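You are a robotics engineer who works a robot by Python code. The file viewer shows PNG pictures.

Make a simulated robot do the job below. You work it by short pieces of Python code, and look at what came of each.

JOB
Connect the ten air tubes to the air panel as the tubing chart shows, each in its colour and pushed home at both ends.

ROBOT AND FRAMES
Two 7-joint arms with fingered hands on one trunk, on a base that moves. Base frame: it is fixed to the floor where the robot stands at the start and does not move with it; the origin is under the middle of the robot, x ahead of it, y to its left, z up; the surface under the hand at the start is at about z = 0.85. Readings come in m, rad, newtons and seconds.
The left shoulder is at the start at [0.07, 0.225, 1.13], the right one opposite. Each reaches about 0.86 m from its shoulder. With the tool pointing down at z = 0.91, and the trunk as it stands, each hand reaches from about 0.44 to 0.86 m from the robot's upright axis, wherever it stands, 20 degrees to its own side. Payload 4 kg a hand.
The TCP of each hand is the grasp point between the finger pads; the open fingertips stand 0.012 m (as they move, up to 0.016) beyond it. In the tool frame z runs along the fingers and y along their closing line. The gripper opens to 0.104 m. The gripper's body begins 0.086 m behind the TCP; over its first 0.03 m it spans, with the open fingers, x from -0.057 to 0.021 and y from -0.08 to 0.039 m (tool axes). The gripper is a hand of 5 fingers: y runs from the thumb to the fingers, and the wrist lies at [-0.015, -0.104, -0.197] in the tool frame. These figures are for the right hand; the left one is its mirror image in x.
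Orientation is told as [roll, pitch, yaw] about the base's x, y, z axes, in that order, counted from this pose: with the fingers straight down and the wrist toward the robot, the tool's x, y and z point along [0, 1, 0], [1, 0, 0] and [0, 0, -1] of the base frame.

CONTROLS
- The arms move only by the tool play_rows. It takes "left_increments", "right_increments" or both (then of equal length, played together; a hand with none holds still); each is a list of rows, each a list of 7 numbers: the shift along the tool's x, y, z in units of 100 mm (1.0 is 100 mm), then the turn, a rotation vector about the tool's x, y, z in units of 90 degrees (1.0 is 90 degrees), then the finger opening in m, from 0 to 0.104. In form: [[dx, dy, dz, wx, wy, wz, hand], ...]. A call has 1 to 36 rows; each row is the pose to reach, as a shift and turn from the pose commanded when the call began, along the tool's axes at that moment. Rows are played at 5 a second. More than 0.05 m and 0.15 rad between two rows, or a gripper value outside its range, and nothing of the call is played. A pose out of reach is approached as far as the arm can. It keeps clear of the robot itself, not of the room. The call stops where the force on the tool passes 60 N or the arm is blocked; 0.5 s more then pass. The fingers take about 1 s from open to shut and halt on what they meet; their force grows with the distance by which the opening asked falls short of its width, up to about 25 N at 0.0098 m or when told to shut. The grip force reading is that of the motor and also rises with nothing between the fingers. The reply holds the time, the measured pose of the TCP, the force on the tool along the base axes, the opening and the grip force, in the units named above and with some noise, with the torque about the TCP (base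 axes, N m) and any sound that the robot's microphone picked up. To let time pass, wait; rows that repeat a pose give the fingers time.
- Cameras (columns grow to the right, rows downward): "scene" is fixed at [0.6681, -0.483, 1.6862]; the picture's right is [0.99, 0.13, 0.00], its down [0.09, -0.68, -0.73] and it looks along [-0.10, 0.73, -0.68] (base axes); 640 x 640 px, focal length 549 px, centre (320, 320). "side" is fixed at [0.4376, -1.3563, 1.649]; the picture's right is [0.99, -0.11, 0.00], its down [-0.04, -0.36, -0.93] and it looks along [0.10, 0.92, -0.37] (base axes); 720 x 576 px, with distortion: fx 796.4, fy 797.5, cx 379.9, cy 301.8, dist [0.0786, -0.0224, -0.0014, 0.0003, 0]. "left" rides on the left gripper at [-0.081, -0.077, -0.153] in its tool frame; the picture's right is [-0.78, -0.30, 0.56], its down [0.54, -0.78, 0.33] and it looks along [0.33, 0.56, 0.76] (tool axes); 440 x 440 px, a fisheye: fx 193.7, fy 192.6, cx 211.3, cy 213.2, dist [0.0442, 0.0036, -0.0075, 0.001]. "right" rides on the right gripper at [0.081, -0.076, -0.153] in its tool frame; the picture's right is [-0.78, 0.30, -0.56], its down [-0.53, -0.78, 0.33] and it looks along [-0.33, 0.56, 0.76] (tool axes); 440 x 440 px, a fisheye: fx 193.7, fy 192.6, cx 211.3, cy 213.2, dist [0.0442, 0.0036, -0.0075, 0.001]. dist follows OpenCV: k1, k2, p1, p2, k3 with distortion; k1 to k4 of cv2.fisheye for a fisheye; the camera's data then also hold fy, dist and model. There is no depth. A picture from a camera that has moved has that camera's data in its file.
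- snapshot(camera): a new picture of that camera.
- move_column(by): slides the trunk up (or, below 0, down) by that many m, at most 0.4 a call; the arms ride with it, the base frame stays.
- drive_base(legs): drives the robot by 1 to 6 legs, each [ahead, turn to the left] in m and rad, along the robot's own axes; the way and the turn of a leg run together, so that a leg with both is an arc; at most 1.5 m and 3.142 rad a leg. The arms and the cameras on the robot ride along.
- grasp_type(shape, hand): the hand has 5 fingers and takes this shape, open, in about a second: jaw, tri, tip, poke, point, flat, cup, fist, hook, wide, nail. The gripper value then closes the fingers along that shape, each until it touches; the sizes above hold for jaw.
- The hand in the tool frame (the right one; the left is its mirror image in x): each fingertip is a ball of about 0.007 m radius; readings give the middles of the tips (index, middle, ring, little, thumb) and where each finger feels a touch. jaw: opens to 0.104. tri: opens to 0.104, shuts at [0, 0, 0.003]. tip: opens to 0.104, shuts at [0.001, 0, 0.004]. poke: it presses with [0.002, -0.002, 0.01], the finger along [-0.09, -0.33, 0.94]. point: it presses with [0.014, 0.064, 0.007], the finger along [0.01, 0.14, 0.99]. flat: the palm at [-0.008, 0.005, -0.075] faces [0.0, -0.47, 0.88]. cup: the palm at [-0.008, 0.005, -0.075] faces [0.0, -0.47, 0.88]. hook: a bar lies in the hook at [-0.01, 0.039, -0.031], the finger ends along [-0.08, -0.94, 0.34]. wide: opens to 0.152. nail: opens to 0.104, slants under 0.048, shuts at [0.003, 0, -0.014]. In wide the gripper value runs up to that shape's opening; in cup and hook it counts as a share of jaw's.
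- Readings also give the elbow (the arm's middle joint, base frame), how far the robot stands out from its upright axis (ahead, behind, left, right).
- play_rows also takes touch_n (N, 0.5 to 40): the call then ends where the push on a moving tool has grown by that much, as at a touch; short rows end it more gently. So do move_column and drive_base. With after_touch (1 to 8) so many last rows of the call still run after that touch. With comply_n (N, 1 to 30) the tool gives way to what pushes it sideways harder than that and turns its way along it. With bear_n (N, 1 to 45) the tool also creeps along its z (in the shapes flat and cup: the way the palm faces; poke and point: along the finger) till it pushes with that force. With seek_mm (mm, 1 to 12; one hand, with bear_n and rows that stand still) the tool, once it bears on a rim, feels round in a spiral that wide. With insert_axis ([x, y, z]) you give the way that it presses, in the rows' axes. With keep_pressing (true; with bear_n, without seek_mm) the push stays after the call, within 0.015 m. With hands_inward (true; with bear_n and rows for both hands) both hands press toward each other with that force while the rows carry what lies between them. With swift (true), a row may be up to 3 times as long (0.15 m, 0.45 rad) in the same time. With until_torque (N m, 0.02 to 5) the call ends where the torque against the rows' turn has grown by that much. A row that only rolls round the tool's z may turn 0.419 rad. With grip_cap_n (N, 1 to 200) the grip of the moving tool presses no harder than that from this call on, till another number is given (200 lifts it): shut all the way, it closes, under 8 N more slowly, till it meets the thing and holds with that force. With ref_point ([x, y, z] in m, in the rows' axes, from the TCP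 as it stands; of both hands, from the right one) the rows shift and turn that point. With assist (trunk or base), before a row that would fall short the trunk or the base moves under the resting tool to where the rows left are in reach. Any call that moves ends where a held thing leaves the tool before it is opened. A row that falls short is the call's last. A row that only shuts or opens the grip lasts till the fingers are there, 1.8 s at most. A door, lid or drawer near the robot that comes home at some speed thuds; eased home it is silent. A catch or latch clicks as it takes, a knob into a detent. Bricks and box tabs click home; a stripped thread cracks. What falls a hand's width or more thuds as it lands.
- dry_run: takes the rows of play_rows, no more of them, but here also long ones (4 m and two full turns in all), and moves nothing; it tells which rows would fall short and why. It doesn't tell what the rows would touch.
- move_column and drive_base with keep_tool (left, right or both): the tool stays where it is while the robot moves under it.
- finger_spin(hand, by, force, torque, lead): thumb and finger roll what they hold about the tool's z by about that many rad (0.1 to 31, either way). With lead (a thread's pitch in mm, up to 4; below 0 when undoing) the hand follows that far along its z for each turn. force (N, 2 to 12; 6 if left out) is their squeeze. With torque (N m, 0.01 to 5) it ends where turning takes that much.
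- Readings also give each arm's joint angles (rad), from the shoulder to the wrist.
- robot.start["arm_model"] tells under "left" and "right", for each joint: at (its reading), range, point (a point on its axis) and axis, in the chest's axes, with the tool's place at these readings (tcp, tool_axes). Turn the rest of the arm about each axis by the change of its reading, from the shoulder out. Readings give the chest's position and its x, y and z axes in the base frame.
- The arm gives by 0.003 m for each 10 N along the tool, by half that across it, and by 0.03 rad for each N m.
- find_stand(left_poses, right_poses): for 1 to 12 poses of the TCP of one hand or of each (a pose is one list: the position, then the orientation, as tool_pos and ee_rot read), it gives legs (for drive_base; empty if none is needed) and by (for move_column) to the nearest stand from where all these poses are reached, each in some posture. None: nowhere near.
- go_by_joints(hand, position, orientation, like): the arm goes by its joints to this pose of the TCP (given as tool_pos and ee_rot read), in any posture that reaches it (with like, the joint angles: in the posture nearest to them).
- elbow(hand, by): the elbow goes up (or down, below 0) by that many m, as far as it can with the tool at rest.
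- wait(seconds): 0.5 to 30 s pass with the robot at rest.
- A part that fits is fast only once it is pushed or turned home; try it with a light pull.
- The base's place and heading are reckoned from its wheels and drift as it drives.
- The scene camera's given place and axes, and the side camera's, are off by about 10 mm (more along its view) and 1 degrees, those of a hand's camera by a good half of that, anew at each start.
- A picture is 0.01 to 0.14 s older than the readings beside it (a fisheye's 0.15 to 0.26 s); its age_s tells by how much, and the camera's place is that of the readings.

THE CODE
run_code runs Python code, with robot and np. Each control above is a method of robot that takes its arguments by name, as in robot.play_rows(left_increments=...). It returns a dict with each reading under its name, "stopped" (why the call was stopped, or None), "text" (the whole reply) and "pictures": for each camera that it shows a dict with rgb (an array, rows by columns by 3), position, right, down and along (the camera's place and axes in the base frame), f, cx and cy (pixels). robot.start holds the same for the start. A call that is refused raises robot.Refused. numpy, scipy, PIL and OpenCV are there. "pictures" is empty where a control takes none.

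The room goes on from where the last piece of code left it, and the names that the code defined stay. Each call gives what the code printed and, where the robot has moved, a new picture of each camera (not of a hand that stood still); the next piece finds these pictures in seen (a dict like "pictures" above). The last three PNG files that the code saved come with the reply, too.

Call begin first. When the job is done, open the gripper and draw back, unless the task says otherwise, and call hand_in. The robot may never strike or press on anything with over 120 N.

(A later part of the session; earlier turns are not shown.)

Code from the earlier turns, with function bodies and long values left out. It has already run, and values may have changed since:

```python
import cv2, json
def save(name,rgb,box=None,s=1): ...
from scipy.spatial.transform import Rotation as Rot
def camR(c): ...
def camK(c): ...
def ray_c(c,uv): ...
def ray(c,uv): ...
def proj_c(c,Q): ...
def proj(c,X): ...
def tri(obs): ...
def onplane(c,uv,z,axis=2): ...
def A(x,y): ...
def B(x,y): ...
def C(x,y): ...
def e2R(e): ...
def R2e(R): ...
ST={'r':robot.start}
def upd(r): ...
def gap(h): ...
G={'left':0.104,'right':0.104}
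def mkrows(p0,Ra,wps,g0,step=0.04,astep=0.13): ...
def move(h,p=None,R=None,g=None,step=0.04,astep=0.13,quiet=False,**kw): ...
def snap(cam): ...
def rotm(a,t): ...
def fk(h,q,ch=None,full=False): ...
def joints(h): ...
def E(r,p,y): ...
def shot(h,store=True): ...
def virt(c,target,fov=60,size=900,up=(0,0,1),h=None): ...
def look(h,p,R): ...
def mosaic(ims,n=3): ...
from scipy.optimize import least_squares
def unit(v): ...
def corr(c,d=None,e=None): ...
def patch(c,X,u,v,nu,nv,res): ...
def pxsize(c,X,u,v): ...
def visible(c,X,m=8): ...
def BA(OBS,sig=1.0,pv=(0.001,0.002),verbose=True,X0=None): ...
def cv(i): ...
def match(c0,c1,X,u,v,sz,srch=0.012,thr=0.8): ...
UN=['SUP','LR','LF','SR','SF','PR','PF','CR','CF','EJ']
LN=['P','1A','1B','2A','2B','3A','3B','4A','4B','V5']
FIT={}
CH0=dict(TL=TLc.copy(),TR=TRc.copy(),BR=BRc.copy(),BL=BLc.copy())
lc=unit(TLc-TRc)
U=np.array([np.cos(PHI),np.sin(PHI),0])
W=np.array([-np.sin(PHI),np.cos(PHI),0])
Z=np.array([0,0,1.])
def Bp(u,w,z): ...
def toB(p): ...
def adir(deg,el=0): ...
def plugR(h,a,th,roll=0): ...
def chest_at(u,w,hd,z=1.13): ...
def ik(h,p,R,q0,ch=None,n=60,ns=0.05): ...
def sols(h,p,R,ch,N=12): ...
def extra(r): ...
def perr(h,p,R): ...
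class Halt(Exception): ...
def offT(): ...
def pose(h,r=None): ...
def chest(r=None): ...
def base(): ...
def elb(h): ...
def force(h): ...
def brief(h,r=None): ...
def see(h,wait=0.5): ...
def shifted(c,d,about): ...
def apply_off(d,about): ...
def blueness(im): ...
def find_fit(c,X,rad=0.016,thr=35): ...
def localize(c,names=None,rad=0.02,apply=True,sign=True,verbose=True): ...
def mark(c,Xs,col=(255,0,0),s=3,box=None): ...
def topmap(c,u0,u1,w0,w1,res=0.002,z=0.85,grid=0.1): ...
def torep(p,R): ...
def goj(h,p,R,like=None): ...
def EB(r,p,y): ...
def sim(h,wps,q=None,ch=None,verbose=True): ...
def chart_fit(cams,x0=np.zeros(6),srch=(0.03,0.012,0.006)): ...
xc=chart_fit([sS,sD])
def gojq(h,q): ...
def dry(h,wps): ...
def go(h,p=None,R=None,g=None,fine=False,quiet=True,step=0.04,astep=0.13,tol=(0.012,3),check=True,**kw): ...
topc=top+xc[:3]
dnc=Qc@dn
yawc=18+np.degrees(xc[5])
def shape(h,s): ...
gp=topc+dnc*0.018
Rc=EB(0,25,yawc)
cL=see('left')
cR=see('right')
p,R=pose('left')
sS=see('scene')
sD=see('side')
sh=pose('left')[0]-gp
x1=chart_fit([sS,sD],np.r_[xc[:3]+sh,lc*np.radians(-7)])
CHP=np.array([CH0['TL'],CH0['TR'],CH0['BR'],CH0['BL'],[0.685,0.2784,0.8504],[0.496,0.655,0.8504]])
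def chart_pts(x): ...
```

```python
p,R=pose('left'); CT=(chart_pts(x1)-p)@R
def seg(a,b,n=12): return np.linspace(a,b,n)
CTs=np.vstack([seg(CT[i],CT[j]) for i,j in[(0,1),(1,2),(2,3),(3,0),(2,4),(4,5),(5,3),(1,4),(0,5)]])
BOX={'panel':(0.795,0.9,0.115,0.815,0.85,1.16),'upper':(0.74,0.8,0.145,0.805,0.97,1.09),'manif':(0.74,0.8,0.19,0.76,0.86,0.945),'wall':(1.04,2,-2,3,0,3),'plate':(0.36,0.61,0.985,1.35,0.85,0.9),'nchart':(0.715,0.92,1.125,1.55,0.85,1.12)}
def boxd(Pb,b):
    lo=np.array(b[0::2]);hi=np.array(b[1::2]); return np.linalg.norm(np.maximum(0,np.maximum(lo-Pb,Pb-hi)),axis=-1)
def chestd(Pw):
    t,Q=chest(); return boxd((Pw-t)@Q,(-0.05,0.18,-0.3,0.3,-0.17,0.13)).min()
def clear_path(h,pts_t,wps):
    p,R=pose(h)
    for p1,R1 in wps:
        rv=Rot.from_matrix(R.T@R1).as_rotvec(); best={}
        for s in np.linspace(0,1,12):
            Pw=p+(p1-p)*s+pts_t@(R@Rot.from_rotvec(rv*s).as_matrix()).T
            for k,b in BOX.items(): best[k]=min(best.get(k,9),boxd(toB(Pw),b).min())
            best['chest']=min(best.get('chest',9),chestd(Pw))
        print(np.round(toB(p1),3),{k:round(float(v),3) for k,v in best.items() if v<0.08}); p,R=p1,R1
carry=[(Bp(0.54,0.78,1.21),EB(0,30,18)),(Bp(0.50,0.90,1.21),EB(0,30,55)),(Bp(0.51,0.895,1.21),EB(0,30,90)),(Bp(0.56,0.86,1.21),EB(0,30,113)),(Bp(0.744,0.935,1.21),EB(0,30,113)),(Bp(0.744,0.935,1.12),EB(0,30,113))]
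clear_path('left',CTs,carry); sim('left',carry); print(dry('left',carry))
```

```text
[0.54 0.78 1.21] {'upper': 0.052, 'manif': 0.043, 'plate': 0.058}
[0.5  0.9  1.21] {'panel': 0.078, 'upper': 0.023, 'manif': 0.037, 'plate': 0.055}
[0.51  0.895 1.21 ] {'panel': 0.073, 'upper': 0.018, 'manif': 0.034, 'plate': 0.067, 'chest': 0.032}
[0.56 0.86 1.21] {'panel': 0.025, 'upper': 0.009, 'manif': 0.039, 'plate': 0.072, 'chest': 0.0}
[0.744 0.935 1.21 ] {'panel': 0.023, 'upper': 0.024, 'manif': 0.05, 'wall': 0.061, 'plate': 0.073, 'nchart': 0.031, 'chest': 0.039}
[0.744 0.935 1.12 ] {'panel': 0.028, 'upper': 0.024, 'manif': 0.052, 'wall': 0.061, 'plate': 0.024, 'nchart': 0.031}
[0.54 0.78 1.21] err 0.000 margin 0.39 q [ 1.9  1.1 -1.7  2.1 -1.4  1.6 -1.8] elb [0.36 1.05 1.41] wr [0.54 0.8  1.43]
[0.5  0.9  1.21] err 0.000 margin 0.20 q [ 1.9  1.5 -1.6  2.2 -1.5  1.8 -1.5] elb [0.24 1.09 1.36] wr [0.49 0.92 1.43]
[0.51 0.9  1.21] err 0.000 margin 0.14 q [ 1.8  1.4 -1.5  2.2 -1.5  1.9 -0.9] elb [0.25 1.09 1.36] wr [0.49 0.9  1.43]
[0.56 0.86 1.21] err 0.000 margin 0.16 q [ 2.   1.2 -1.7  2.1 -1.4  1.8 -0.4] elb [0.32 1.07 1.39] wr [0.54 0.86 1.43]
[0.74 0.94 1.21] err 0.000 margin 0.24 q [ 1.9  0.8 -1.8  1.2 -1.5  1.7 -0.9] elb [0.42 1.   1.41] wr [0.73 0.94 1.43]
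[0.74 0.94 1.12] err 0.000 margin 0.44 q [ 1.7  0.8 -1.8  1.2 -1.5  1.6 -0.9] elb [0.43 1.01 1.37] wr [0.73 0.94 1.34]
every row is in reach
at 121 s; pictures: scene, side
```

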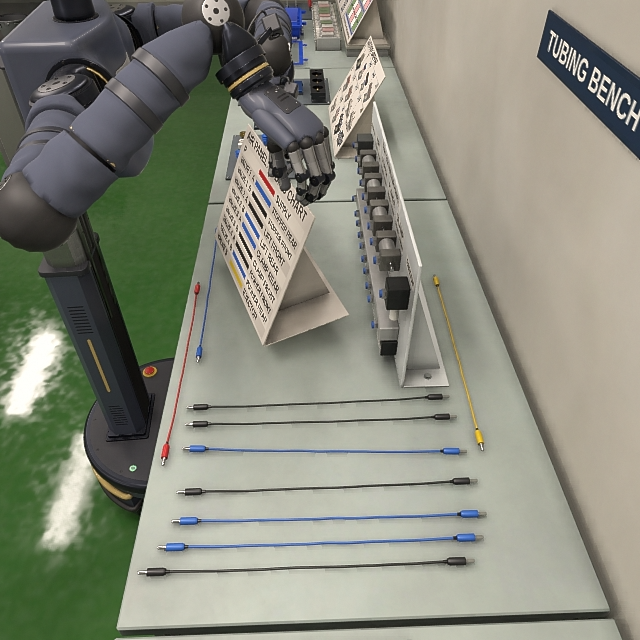

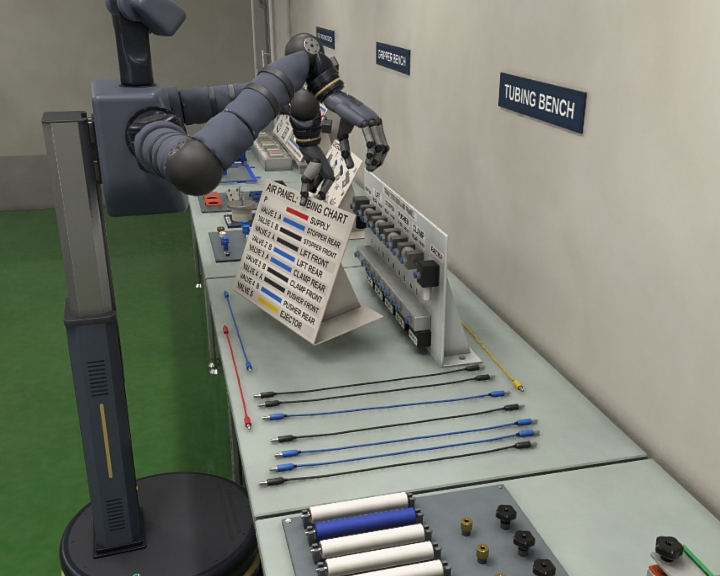

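```python
carry=[(Bp(0.53,0.80,1.21),EB(0,30,18)),(Bp(0.485,0.95,1.21),EB(0,30,55)),(Bp(0.51,0.96,1.21),EB(0,30,90)),(Bp(0.62,0.94,1.21),EB(0,30,103)),(Bp(0.744,0.935,1.21),EB(0,30,113)),(Bp(0.744,0.935,1.12),EB(0,30,113))]
clear_path('left',CTs,carry); t=dry('left',carry); print(t)
assert t.startswith('every')
for p,R in carry[:3]:
    go('left',p,R,step=0.012,astep=0.035); upd(robot.wait(seconds=0.5))
brief('left')
```

```text
[0.53 0.8  1.21] {'upper': 0.052, 'manif': 0.043, 'plate': 0.052}
[0.485 0.95  1.21 ] {'upper': 0.039, 'manif': 0.05, 'plate': 0.051}
[0.51 0.96 1.21] {'upper': 0.05, 'manif': 0.075, 'plate': 0.07, 'nchart': 0.08}
[0.62 0.94 1.21] {'panel': 0.058, 'upper': 0.059, 'plate': 0.069, 'nchart': 0.056, 'chest': 0.07}
[0.744 0.935 1.21 ] {'panel': 0.028, 'upper': 0.024, 'manif': 0.052, 'wall': 0.061, 'plate': 0.07, 'nchart': 0.031}
[0.744 0.935 1.12 ] {'panel': 0.028, 'upper': 0.024, 'manif': 0.052, 'wall': 0.061, 'plate': 0.024, 'nchart': 0.031}
every row is in reach
l B [0.5101 0.9612 1.2106] F [-0.3 -0.  -2.7] gap 0.0001 gf 24.9 elb [0.22 1.09 1.35] q [ 1.6  1.5 -1.3  2.  -1.5  1.9 -1.1] left_touch: [[-0.009, -0.001, 0.0041], [0.008, 0.0011, 0.0048], -, -, [-0.0016, -0.0036, 0.0023]]
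at 138 s; pictures: scene, left, side
```

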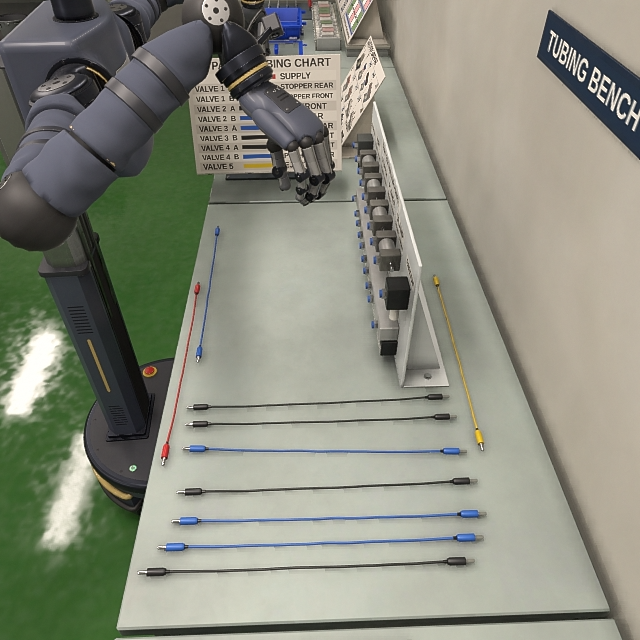

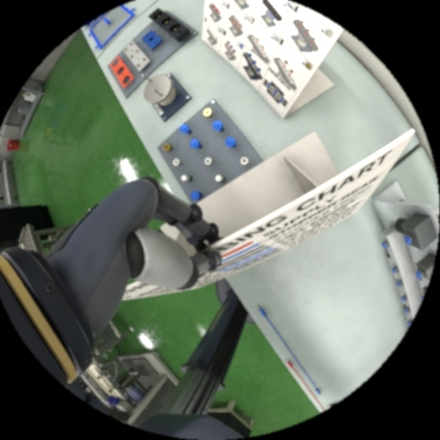

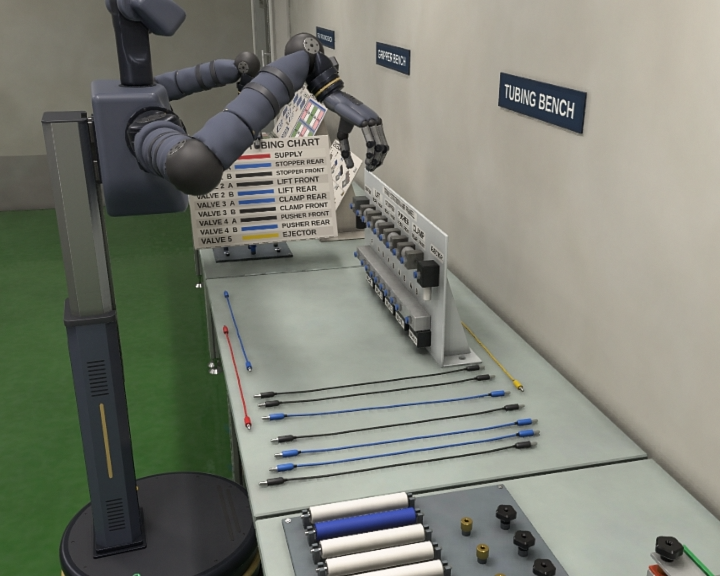

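```python
go('right',Bp(0.38,-0.08,1.25),EB(0,0,-80),quiet=False)
def chart_guess():
    p,R=pose('left'); Pw=p+CT@R.T; ctr=(CH0['TL']+CH0['TR'])/2
    Q=Rot.align_vectors(Pw-Pw.mean(0),CHP-CHP.mean(0))[0]
    return np.r_[Pw.mean(0)-Q.apply(CHP.mean(0)-ctr)-ctr,Q.as_rotvec()]
x2=chart_fit([see('scene'),see('side')],chart_guess())
p,R=pose('left'); print(np.round(toB(chart_pts(x2))-toB(p+CT@R.T),3)); CT=(chart_pts(x2)-p)@R
CTs=np.vstack([seg(CT[i],CT[j]) for i,j in[(0,1),(1,2),(2,3),(3,0),(2,4),(4,5),(5,3),(1,4),(0,5)]])
clear_path('left',CTs,carry[3:])
```

```text
r B [ 0.3788 -0.0814  1.252 ] F [-0.6  0.9 -0.8] gap 0.0294 gf 0.1 elb [0.05 0.04 1.36] q [ 1.5  2.3 -1.2  2.2 -2.   1.7 -1.9] left_touch: [[-0.0097, -0.0017, 0.004], [0.0079, -0.0003, 0.0037], -, -, [-0.0014, -0.0046, 0.0022]]
chart n 45 inl 45 shift B [-0.1092  0.5996  0.1114] rot B deg [ 7.7 -7.8 68.5]
[[ 0.001  0.016 -0.007]
 [-0.    -0.022  0.002]
 [-0.003 -0.009 -0.003]
 [-0.003  0.028 -0.011]
 [ 0.012 -0.01   0.006]
 [ 0.013  0.026 -0.003]]
[0.62 0.94 1.21] {'panel': 0.051, 'upper': 0.054, 'plate': 0.06, 'nchart': 0.063}
[0.744 0.935 1.21 ] {'panel': 0.035, 'upper': 0.038, 'manif': 0.065, 'wall': 0.061, 'plate': 0.065, 'nchart': 0.036}
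[0.744 0.935 1.12 ] {'panel': 0.035, 'upper': 0.038, 'manif': 0.065, 'wall': 0.061, 'plate': 0.013, 'nchart': 0.036}
at 140 s; pictures: scene, right, side
```

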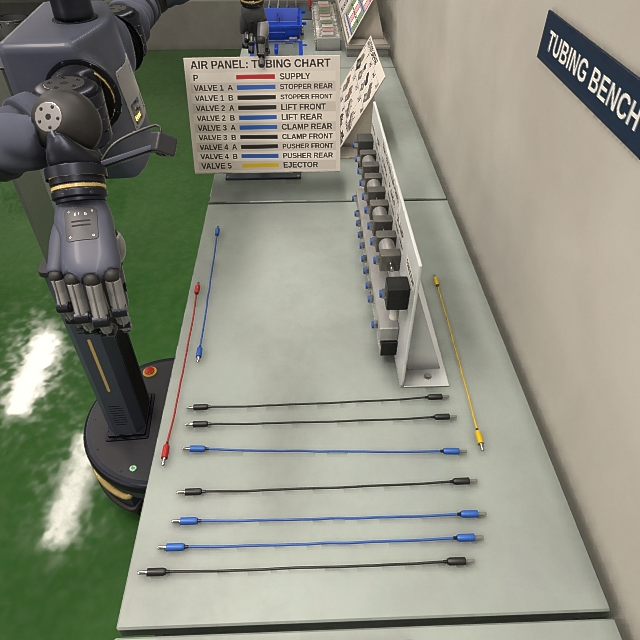

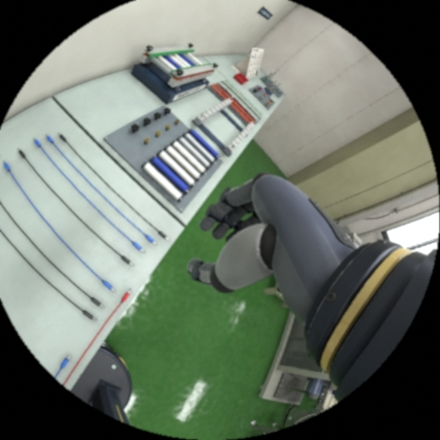

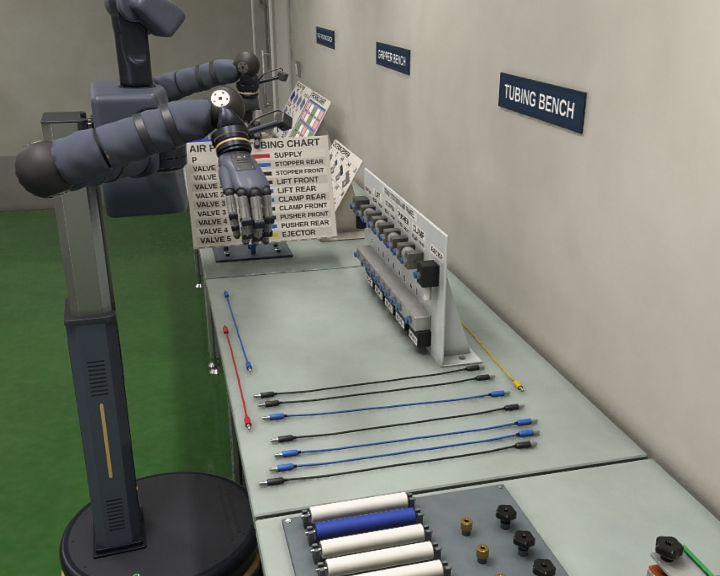

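```python
save('chart.png',see('scene')['rgb'],(175,45,355,185),5)
go('left',Bp(0.62,0.94,1.21),EB(0,30,104),step=0.012,astep=0.03)
go('left',Bp(0.744,0.935,1.21),EB(0,30,115),step=0.012,astep=0.03)
go('left',Bp(0.744,0.935,1.145),step=0.008,touch_n=2)
upd(robot.wait(seconds=0.5)); brief('left')
cL=see('left',0)
x3=chart_fit([see('scene'),see('side'),cL],chart_guess()); print(toB(chart_pts(x3)))
save('a.png',mark(cL,chart_pts(x3),s=2))
```

```text
l B [0.7457 0.937  1.1432] F [-0.1  0.  -2.6] gap 0.0001 gf 25.1 elb [0.43 1.01 1.34] q [ 1.5  0.8 -1.4  1.2 -1.8  1.8 -0.8] left_touch: [[-0.0079, 0.0002, 0.0031], [0.0098, -0.0002, 0.0038], -, -, [0.0002, -0.0033, 0.0018]]
chart n 44 inl 41 shift B [0.1257 0.575  0.0435] rot B deg [ 9.6 -3.3 98.6]
[[0.5513 0.8419 1.1588]
 [0.9311 1.0331 1.1561]
 [0.9742 0.9376 0.8745]
 [0.5988 0.7455 0.8787]
 [0.8897 1.1029 0.9011]
 [0.5145 0.9112 0.9053]]
at 150 s; pictures: scene, left, side, chart.png, a.png
```

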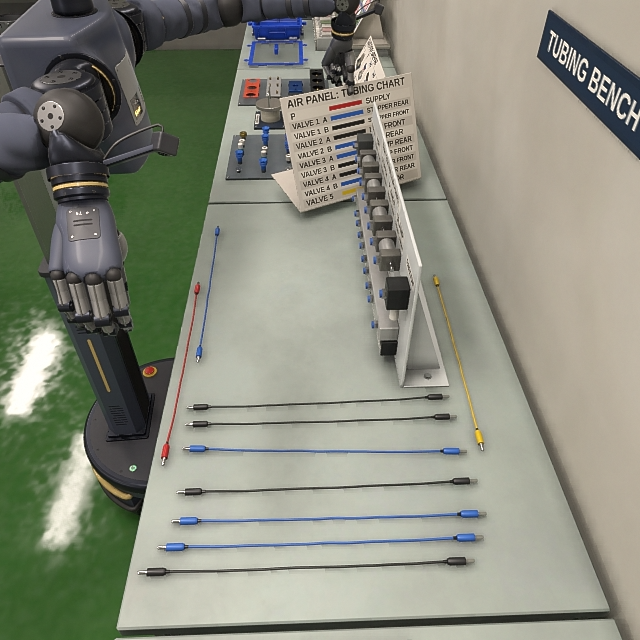

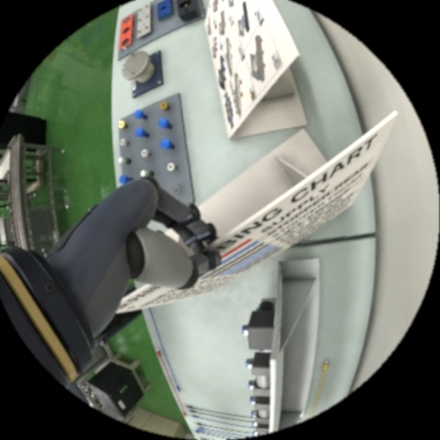

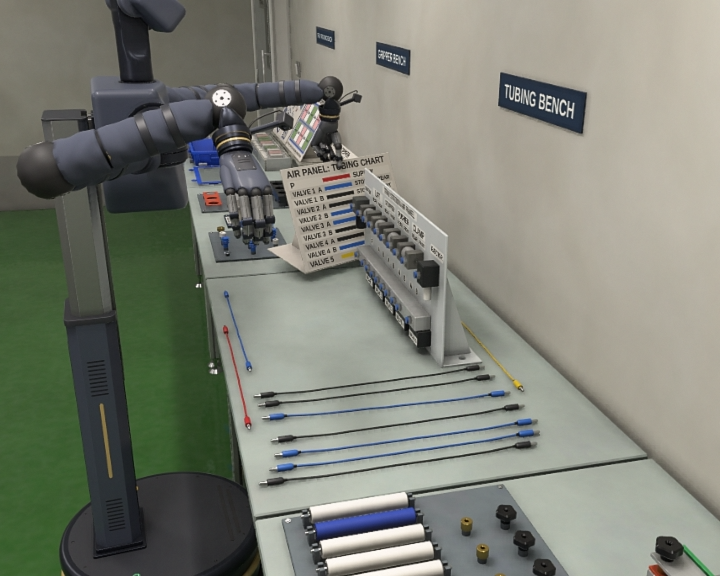

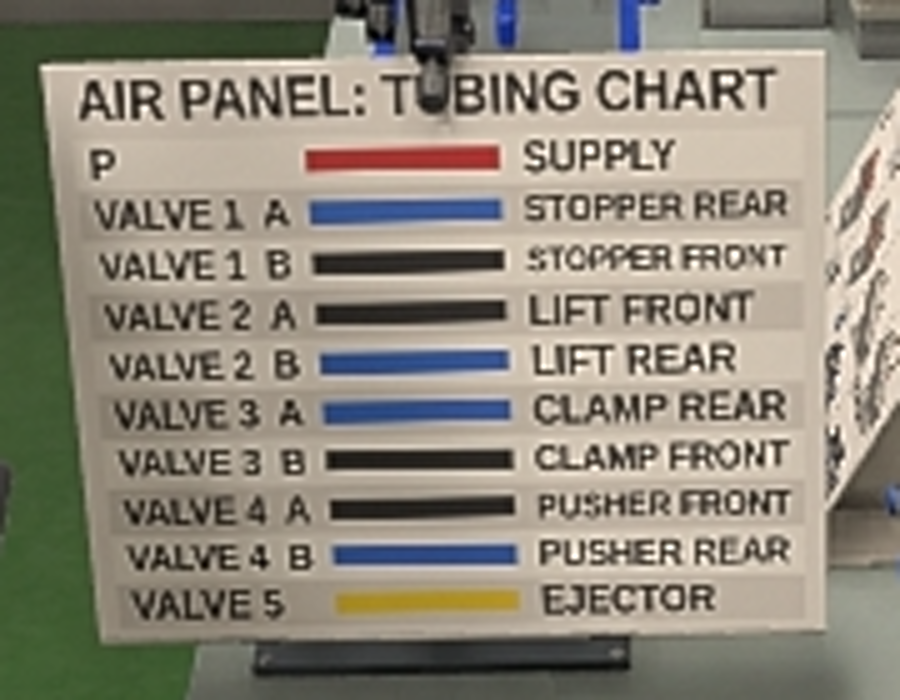

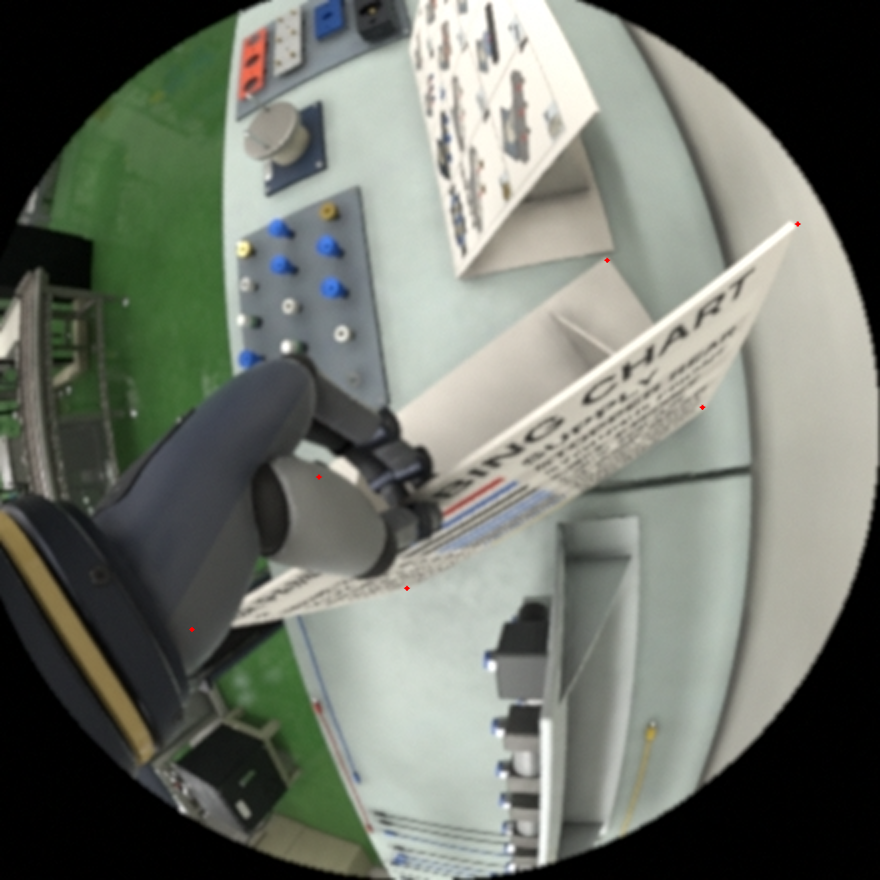

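```python
p,R=pose('left'); pb=toB(p)
go('left',Bp(pb[0],pb[1],1.116),step=0.003); upd(robot.wait(seconds=0.5)); brief('left')
m_=adir(117)
for dm,z in [(0.012,1.111),(0.024,1.105),(0.035,1.099)]:
    go('left',Bp(pb[0],pb[1],z)+m_*dm,EB(0,27,115),step=0.003); upd(robot.wait(seconds=0.5)); print(np.round(force('left'),1))
x3=chart_fit([see('scene'),see('side')],chart_guess()); print(toB(chart_pts(x3)))
```

```text
l B [0.7442 0.9368 1.1169] F [-0.1  0.2 -2.7] gap 0.0001 gf 25.3 elb [0.43 1.01 1.32] q [ 1.5  0.9 -1.4  1.2 -1.8  1.7 -0.8] left_touch: [[-0.0088, 0.0001, 0.0043], [0.01, -0.0003, 0.0036], -, -, [0.0001, -0.0031, 0.0018]]
[ 0.3  0.7 -1.1]
[-0.2 -0.2 -1.7]
[ 0.8 -0.8  1. ]
chart n 34 inl 31 shift B [ 0.1082  0.6091 -0.0016] rot B deg [ 0.2  0.4 95.8]
[[0.529  0.8861 1.1129]
 [0.9183 1.057  1.1119]
 [0.9746 0.9209 0.85  ]
 [0.5894 0.7491 0.8529]
 [0.8979 1.0921 0.8474]
 [0.5131 0.9206 0.8503]]
at 158 s; pictures: scene, left, side
```

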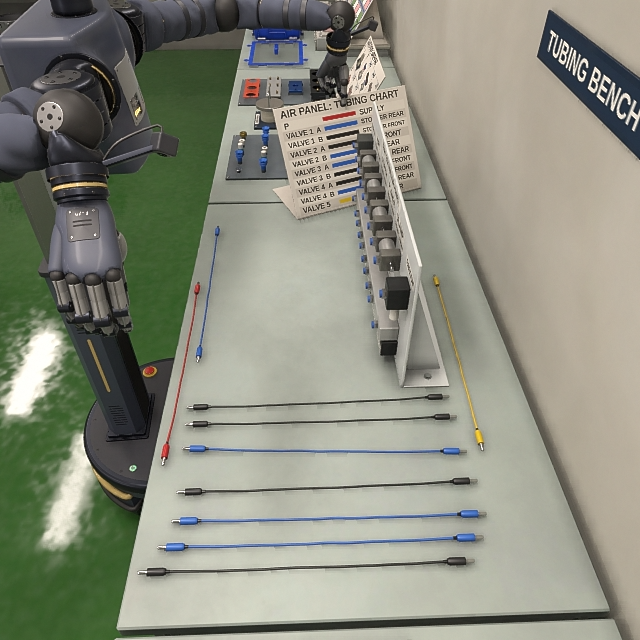

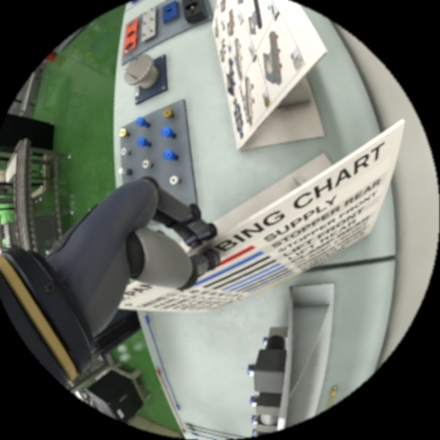

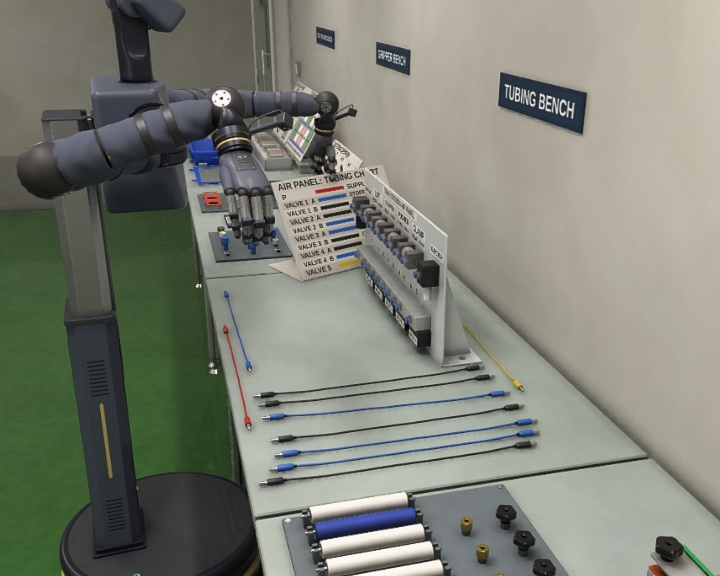

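```python
go('left',g=0.04); p,R=pose('left'); CHART_PARK=(p.copy(),R.copy())
go('left',p-R[:,2]*0.06,step=0.01); go('left',Bp(0.66,0.9,1.25),EB(0,10,80))
x3=chart_fit([see('scene'),see('side')],x3); print(toB(chart_pts(x3)))
go('left',Bp(0.6,0.7,1.2),EB(0,0,10))
shape('left','tip'); go('left',g=0.02)
wp=[(Bp(0.66,0.66,1.0),EB(0,-35,0)),(Bp(0.66,0.47,1.0),EB(0,-35,0))]
sim('left',wp); print(dry('left',wp))
```

```text
chart n 33 inl 31 shift B [ 0.1076  0.6086 -0.0015] rot B deg [ 0.1  0.4 95.8]
[[0.5283 0.8856 1.113 ]
 [0.9176 1.0566 1.112 ]
 [0.9741 0.9202 0.8503]
 [0.589  0.7483 0.8532]
 [0.8974 1.0913 0.8474]
 [0.5126 0.9198 0.8503]]
[0.66 0.66 1.  ] err 0.071 margin 0.00 q [ 1.7  0.1 -2.6  2.1 -2.9  1.6 -0.4] elb [0.53 0.8  1.38] wr [0.46 0.63 1.13]
[0.66 0.47 1.  ] err 0.030 margin 0.00 q [ 1.5 -0.2 -2.4  1.7 -2.8  1.6 -0.7] elb [0.53 0.69 1.33] wr [0.46 0.49 1.1 ]
left hand would fall short: row 3, 4 (row 3: joint 3, 5 at its end (1 is at the shoulder); short by 0.073 m and 0.209 rad; another posture of the arm reaches the last pose; with assist the robot looks for a place from which the rows are in reach)
at 170 s; pictures: scene, left, side
```

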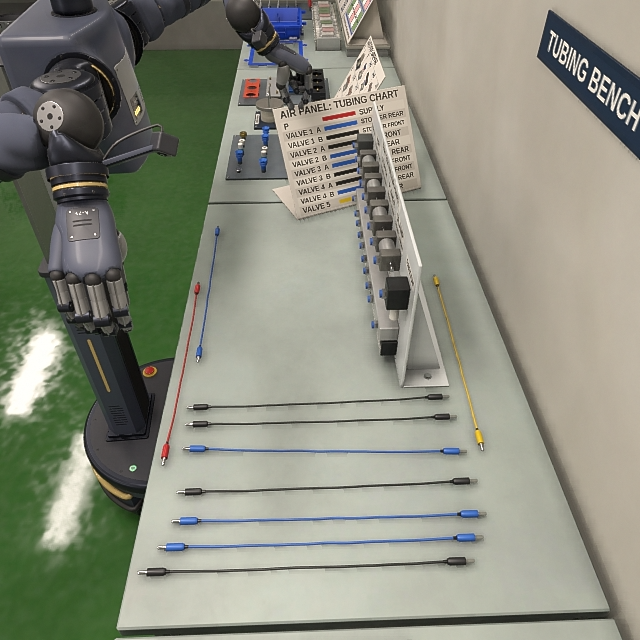

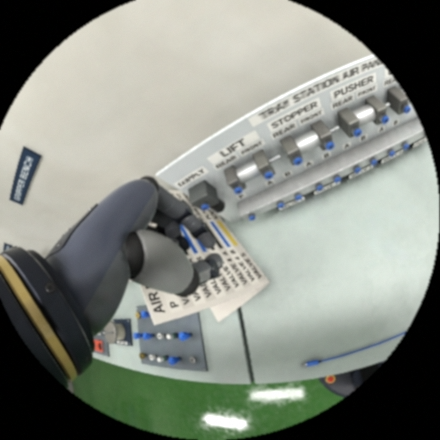

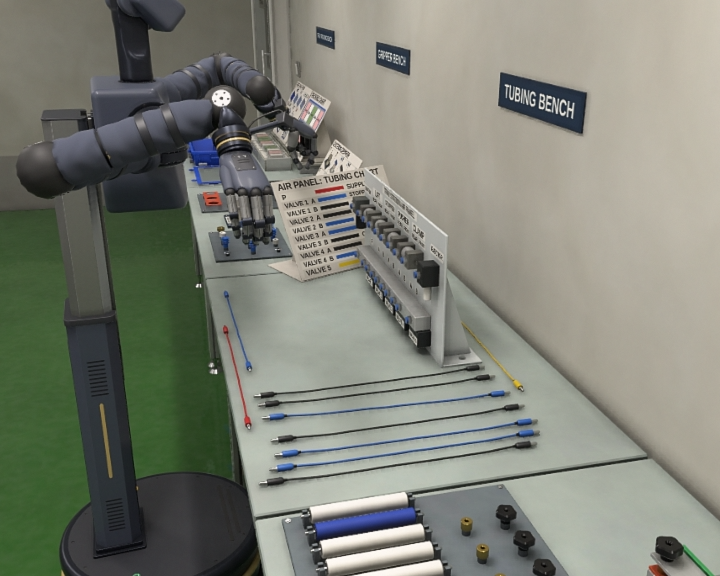

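```python
go('left',Bp(0.62,0.58,1.2),EB(0,0,10))
r=upd(robot.move_column(by=-0.12)); print(r['stopped'],chest()[0])
CV=[]
for w in (0.66,0.53,0.40):
    go('left',Bp(0.675,w,0.925),EB(0,-12,10),quiet=False)
    CV.append(localize(see('left'),sign=False,apply=False,rad=0.012))
ims=[patch(c,Bp(0.757,0.48,0.95),-W,-Z,1300,360,0.0005) for c in CV]
save('a.png',np.vstack(ims))
```

```text
None [0.071  0.5468 1.2279]
l B [0.6714 0.6659 0.9213] F [-0.4 -0.   0.4] gap 0.0199 gf 0.1 elb [0.49 0.94 1.22] q [ 1.6  0.6 -2.   2.1 -2.7  1.4 -1.2]
localize n 9 inl 5 med px 0.54 shift mm [-3.1 -1.5  0.6] deg 0.01
l B [0.6722 0.5262 0.9275] F [ 0.8  0.4 -0.7] gap 0.0199 gf 0.0 elb [0.54 0.81 1.2 ] q [ 1.5  0.1 -1.9  1.8 -2.5  1.5 -1.2]
localize n 13 inl 7 med px 0.66 shift mm [-2.3 -1.5  1.2] deg -0.02
l B [0.6764 0.398  0.9252] F [ 0.   0.1 -0.7] gap 0.0199 gf 0.1 elb [0.52 0.7  1.14] q [ 1.3 -0.2 -1.7  1.4 -2.6  1.6 -1.3]
localize n 13 inl 8 med px 0.71 shift mm [-2.  -1.2  0.6] deg 0.03
at 179 s; pictures: scene, right, left, side, a.png
```

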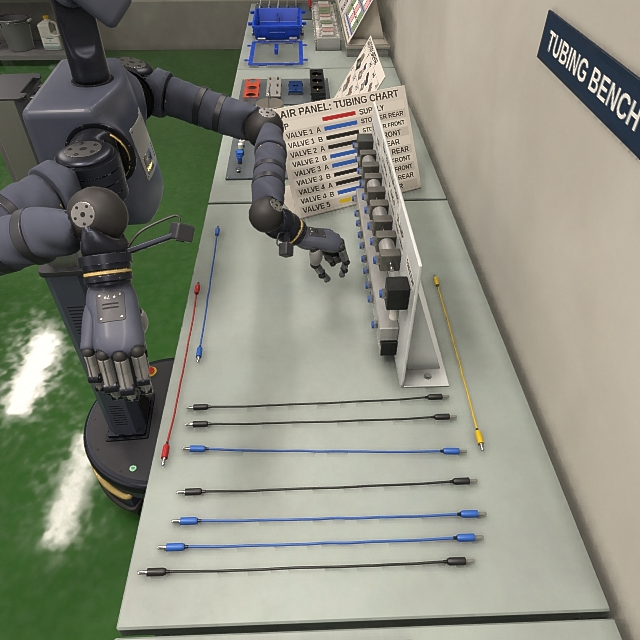

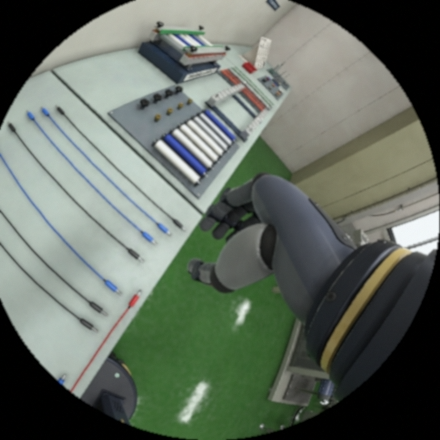

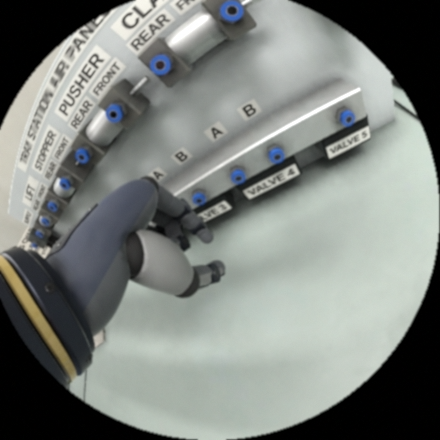

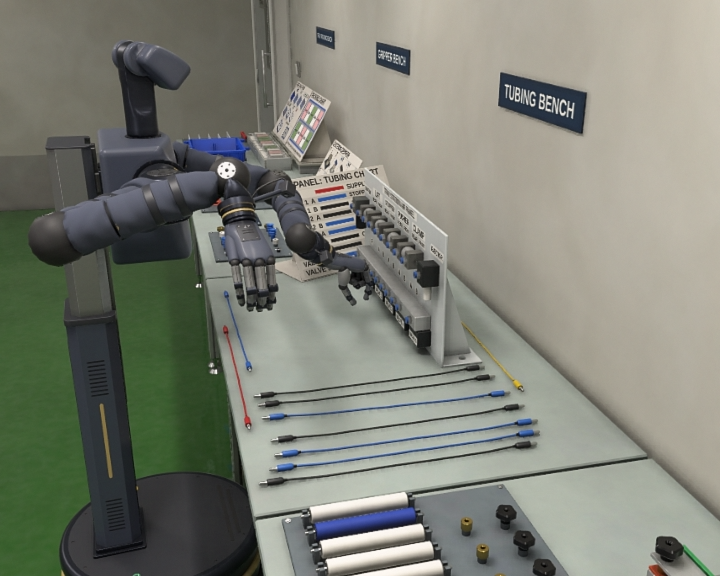

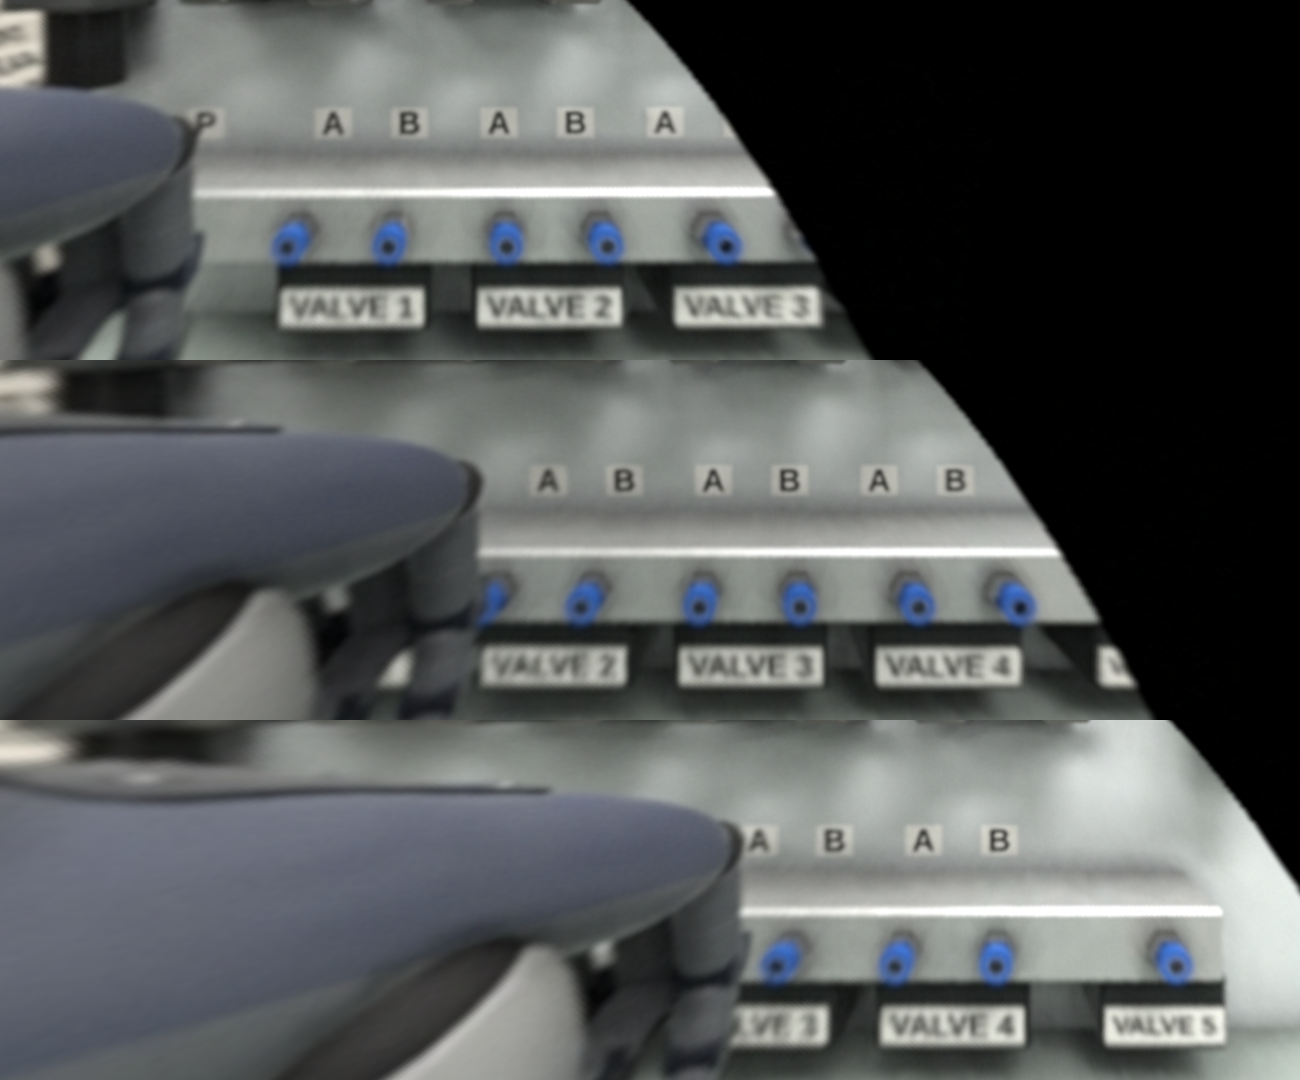

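```python
for w in (0.34,0.47,0.60,0.72):
    go('left',Bp(0.675,w,1.05),EB(0,-12,10))
    CV.append(localize(see('left'),sign=False,apply=False,rad=0.012,verbose=False))
go('left',Bp(0.62,0.6,1.16),EB(0,0,10))
yy,xx=np.mgrid[-20:21,-20:21]; rr=np.hypot(xx,yy)*0.0004
RING=cv2.GaussianBlur(((rr>0.0028)&(rr<0.0065)).astype(np.float32),(0,0),2.5)[3:-3,3:-3]
RMASK=(rr<0.0056).astype(np.float32)[3:-3,3:-3]
def find_hole(c,X,rad=0.005,thr=0.6,ret=False):
    if not visible(c,X,6): return None
    d=c['position']-X
    if -unit(d)@U<0.35 or np.linalg.norm(d)>0.36: return None
    res=0.0004; n=int(rad/res)+1
    im=patch(c,X,-W,-Z,35+2*n,35+2*n,res); bl=blueness(im)
    if (im.sum(2)<8).mean()>0.01: return None
    M=cv2.matchTemplate(bl,RING,cv2.TM_CCOEFF_NORMED,mask=RMASK)
    mb=cv2.matchTemplate(bl,RING/RING.sum(),cv2.TM_CCORR); M[~np.isfinite(M)]=0; M[mb<45]=0
    j,i=np.unravel_index(M.argmax(),M.shape)
    if M[j,i]<thr or not(0<i<2*n and 0<j<2*n): return None
    dx=(M[j,i-1]-M[j,i+1])/2/(M[j,i-1]-2*M[j,i]+M[j,i+1]); dy=(M[j-1,i]-M[j+1,i])/2/(M[j-1,i]-2*M[j,i]+M[j+1,i])
    Xh=X-W*(i+dx-n)*res-Z*(j+dy-n)*res
    return (proj(c,Xh),M[j,i]) if ret else proj(c,Xh)
HO=[]
for i,c in enumerate(CV):
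    l=[]
    for k in FIT:
        b=toB(FIT[k]); o=find_hole(c,Bp(0.742,b[1],b[2]),ret=True)
        if o is not None: HO.append((i,k,o[0])); l.append('%s %.2f'%(k,o[1]))
    print(i,l)
KN=UN+LN
def hf(x):
    Xs={k:Bp(x[0] if k in UN else x[1],x[4+j],x[2] if k in UN else x[3]) for j,k in enumerate(KN)}
    cs=[corr(dict(c),np.zeros(6),x[24+6*i:30+6*i]) for i,c in enumerate(CV)]
    r=[(proj(cs[i],Xs[k])-uv)/0.25 for i,k,uv in HO]
    return np.r_[np.ravel(r),(x[4:24]-x0[4:24])/0.001,x[24:]/np.tile([0.0015]*3+[0.004]*3,len(CV))]
x0=np.r_[0.742,0.742,1.058,0.928,[toB(FIT[k])[1] for k in KN],np.zeros(6*len(CV))]
s=least_squares(hf,x0,loss='cauchy',f_scale=2,x_scale=0.001); x=s.x
print(x[:4]); print(dict(zip(KN,np.round(x[4:24],4).tolist()))); print(np.round(x[24:].reshape(-1,6)*1e3,1))
print(np.round(np.linalg.norm(s.fun[:2*len(HO)].reshape(-1,2),axis=1)*0.25,1))
save('a.png',np.vstack([patch(c,Bp(0.742,0.48,1.09),-W,-Z,1400,260,0.0005) for c in CV[3:]]))
```

```text
0 ['LR 0.91', 'LF 0.88', 'SR 0.84', '1A 0.87', '1B 0.91', '2A 0.90', '2B 0.90', '3A 0.90']
1 ['SR 0.90', 'SF 0.89', 'PR 0.85', '2B 0.88', '3A 0.91', '3B 0.90', '4A 0.90', '4B 0.88']
2 ['PR 0.89', 'PF 0.89', 'CR 0.85', '3B 0.82', '4A 0.90', '4B 0.91', 'V5 0.89']
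3 ['CR 0.84', 'CF 0.90', 'EJ 0.89']
4 ['PR 0.88', 'PF 0.89', 'CR 0.90', 'CF 0.88']
5 ['SR 0.87', 'SF 0.90', 'PR 0.90', 'PF 0.88']
6 ['LR 0.86', 'LF 0.90', 'SR 0.90', 'SF 0.89']
[0.7414 0.7412 1.0579 0.9282]
{'SUP': 0.7797, 'LR': 0.7024, 'LF': 0.6382, 'SR': 0.5801, 'SF': 0.516, 'PR': 0.458, 'PF': 0.394, 'CR': 0.336, 'CF': 0.2719, 'EJ': 0.1701, 'P': 0.7296, '1A': 0.6529, '1B': 0.6069, '2A': 0.5529, '2B': 0.5068, '3A': 0.4527, '3B': 0.4066, '4A': 0.3527, '4B': 0.3067, 'V5': 0.2245}
[[-0.1 -0.5  0.2  3.2 -0.   0. ]
 [ 0.1 -0.5  0.1  1.2  1.   1.7]
 [-0.   0.  -0.5  1.9  0.2  0.7]
 [-0.  -0.2 -0.2  2.2  0.6 -1.7]
 [ 0.5 -0.2 -0.4  0.5  0.1 -0.3]
 [ 0.1  0.   0.2  0.  -0.3  0. ]
 [-0.4  0.   0.6  0.7 -0.2 -0.5]]
[0.1 0.1 0.1 0.  0.  0.1 0.1 0.  0.1 0.  0.1 0.1 0.  0.1 0.1 0.1 0.2 0.1 0.1 0.  0.1 0.  0.  0.1 0.  0.1 0.  0.  0.  0.  0.  0.1 0.1 0.1 0.1 0.1 0.  0. ]
at 188 s; pictures: scene, left, side, a.png
```

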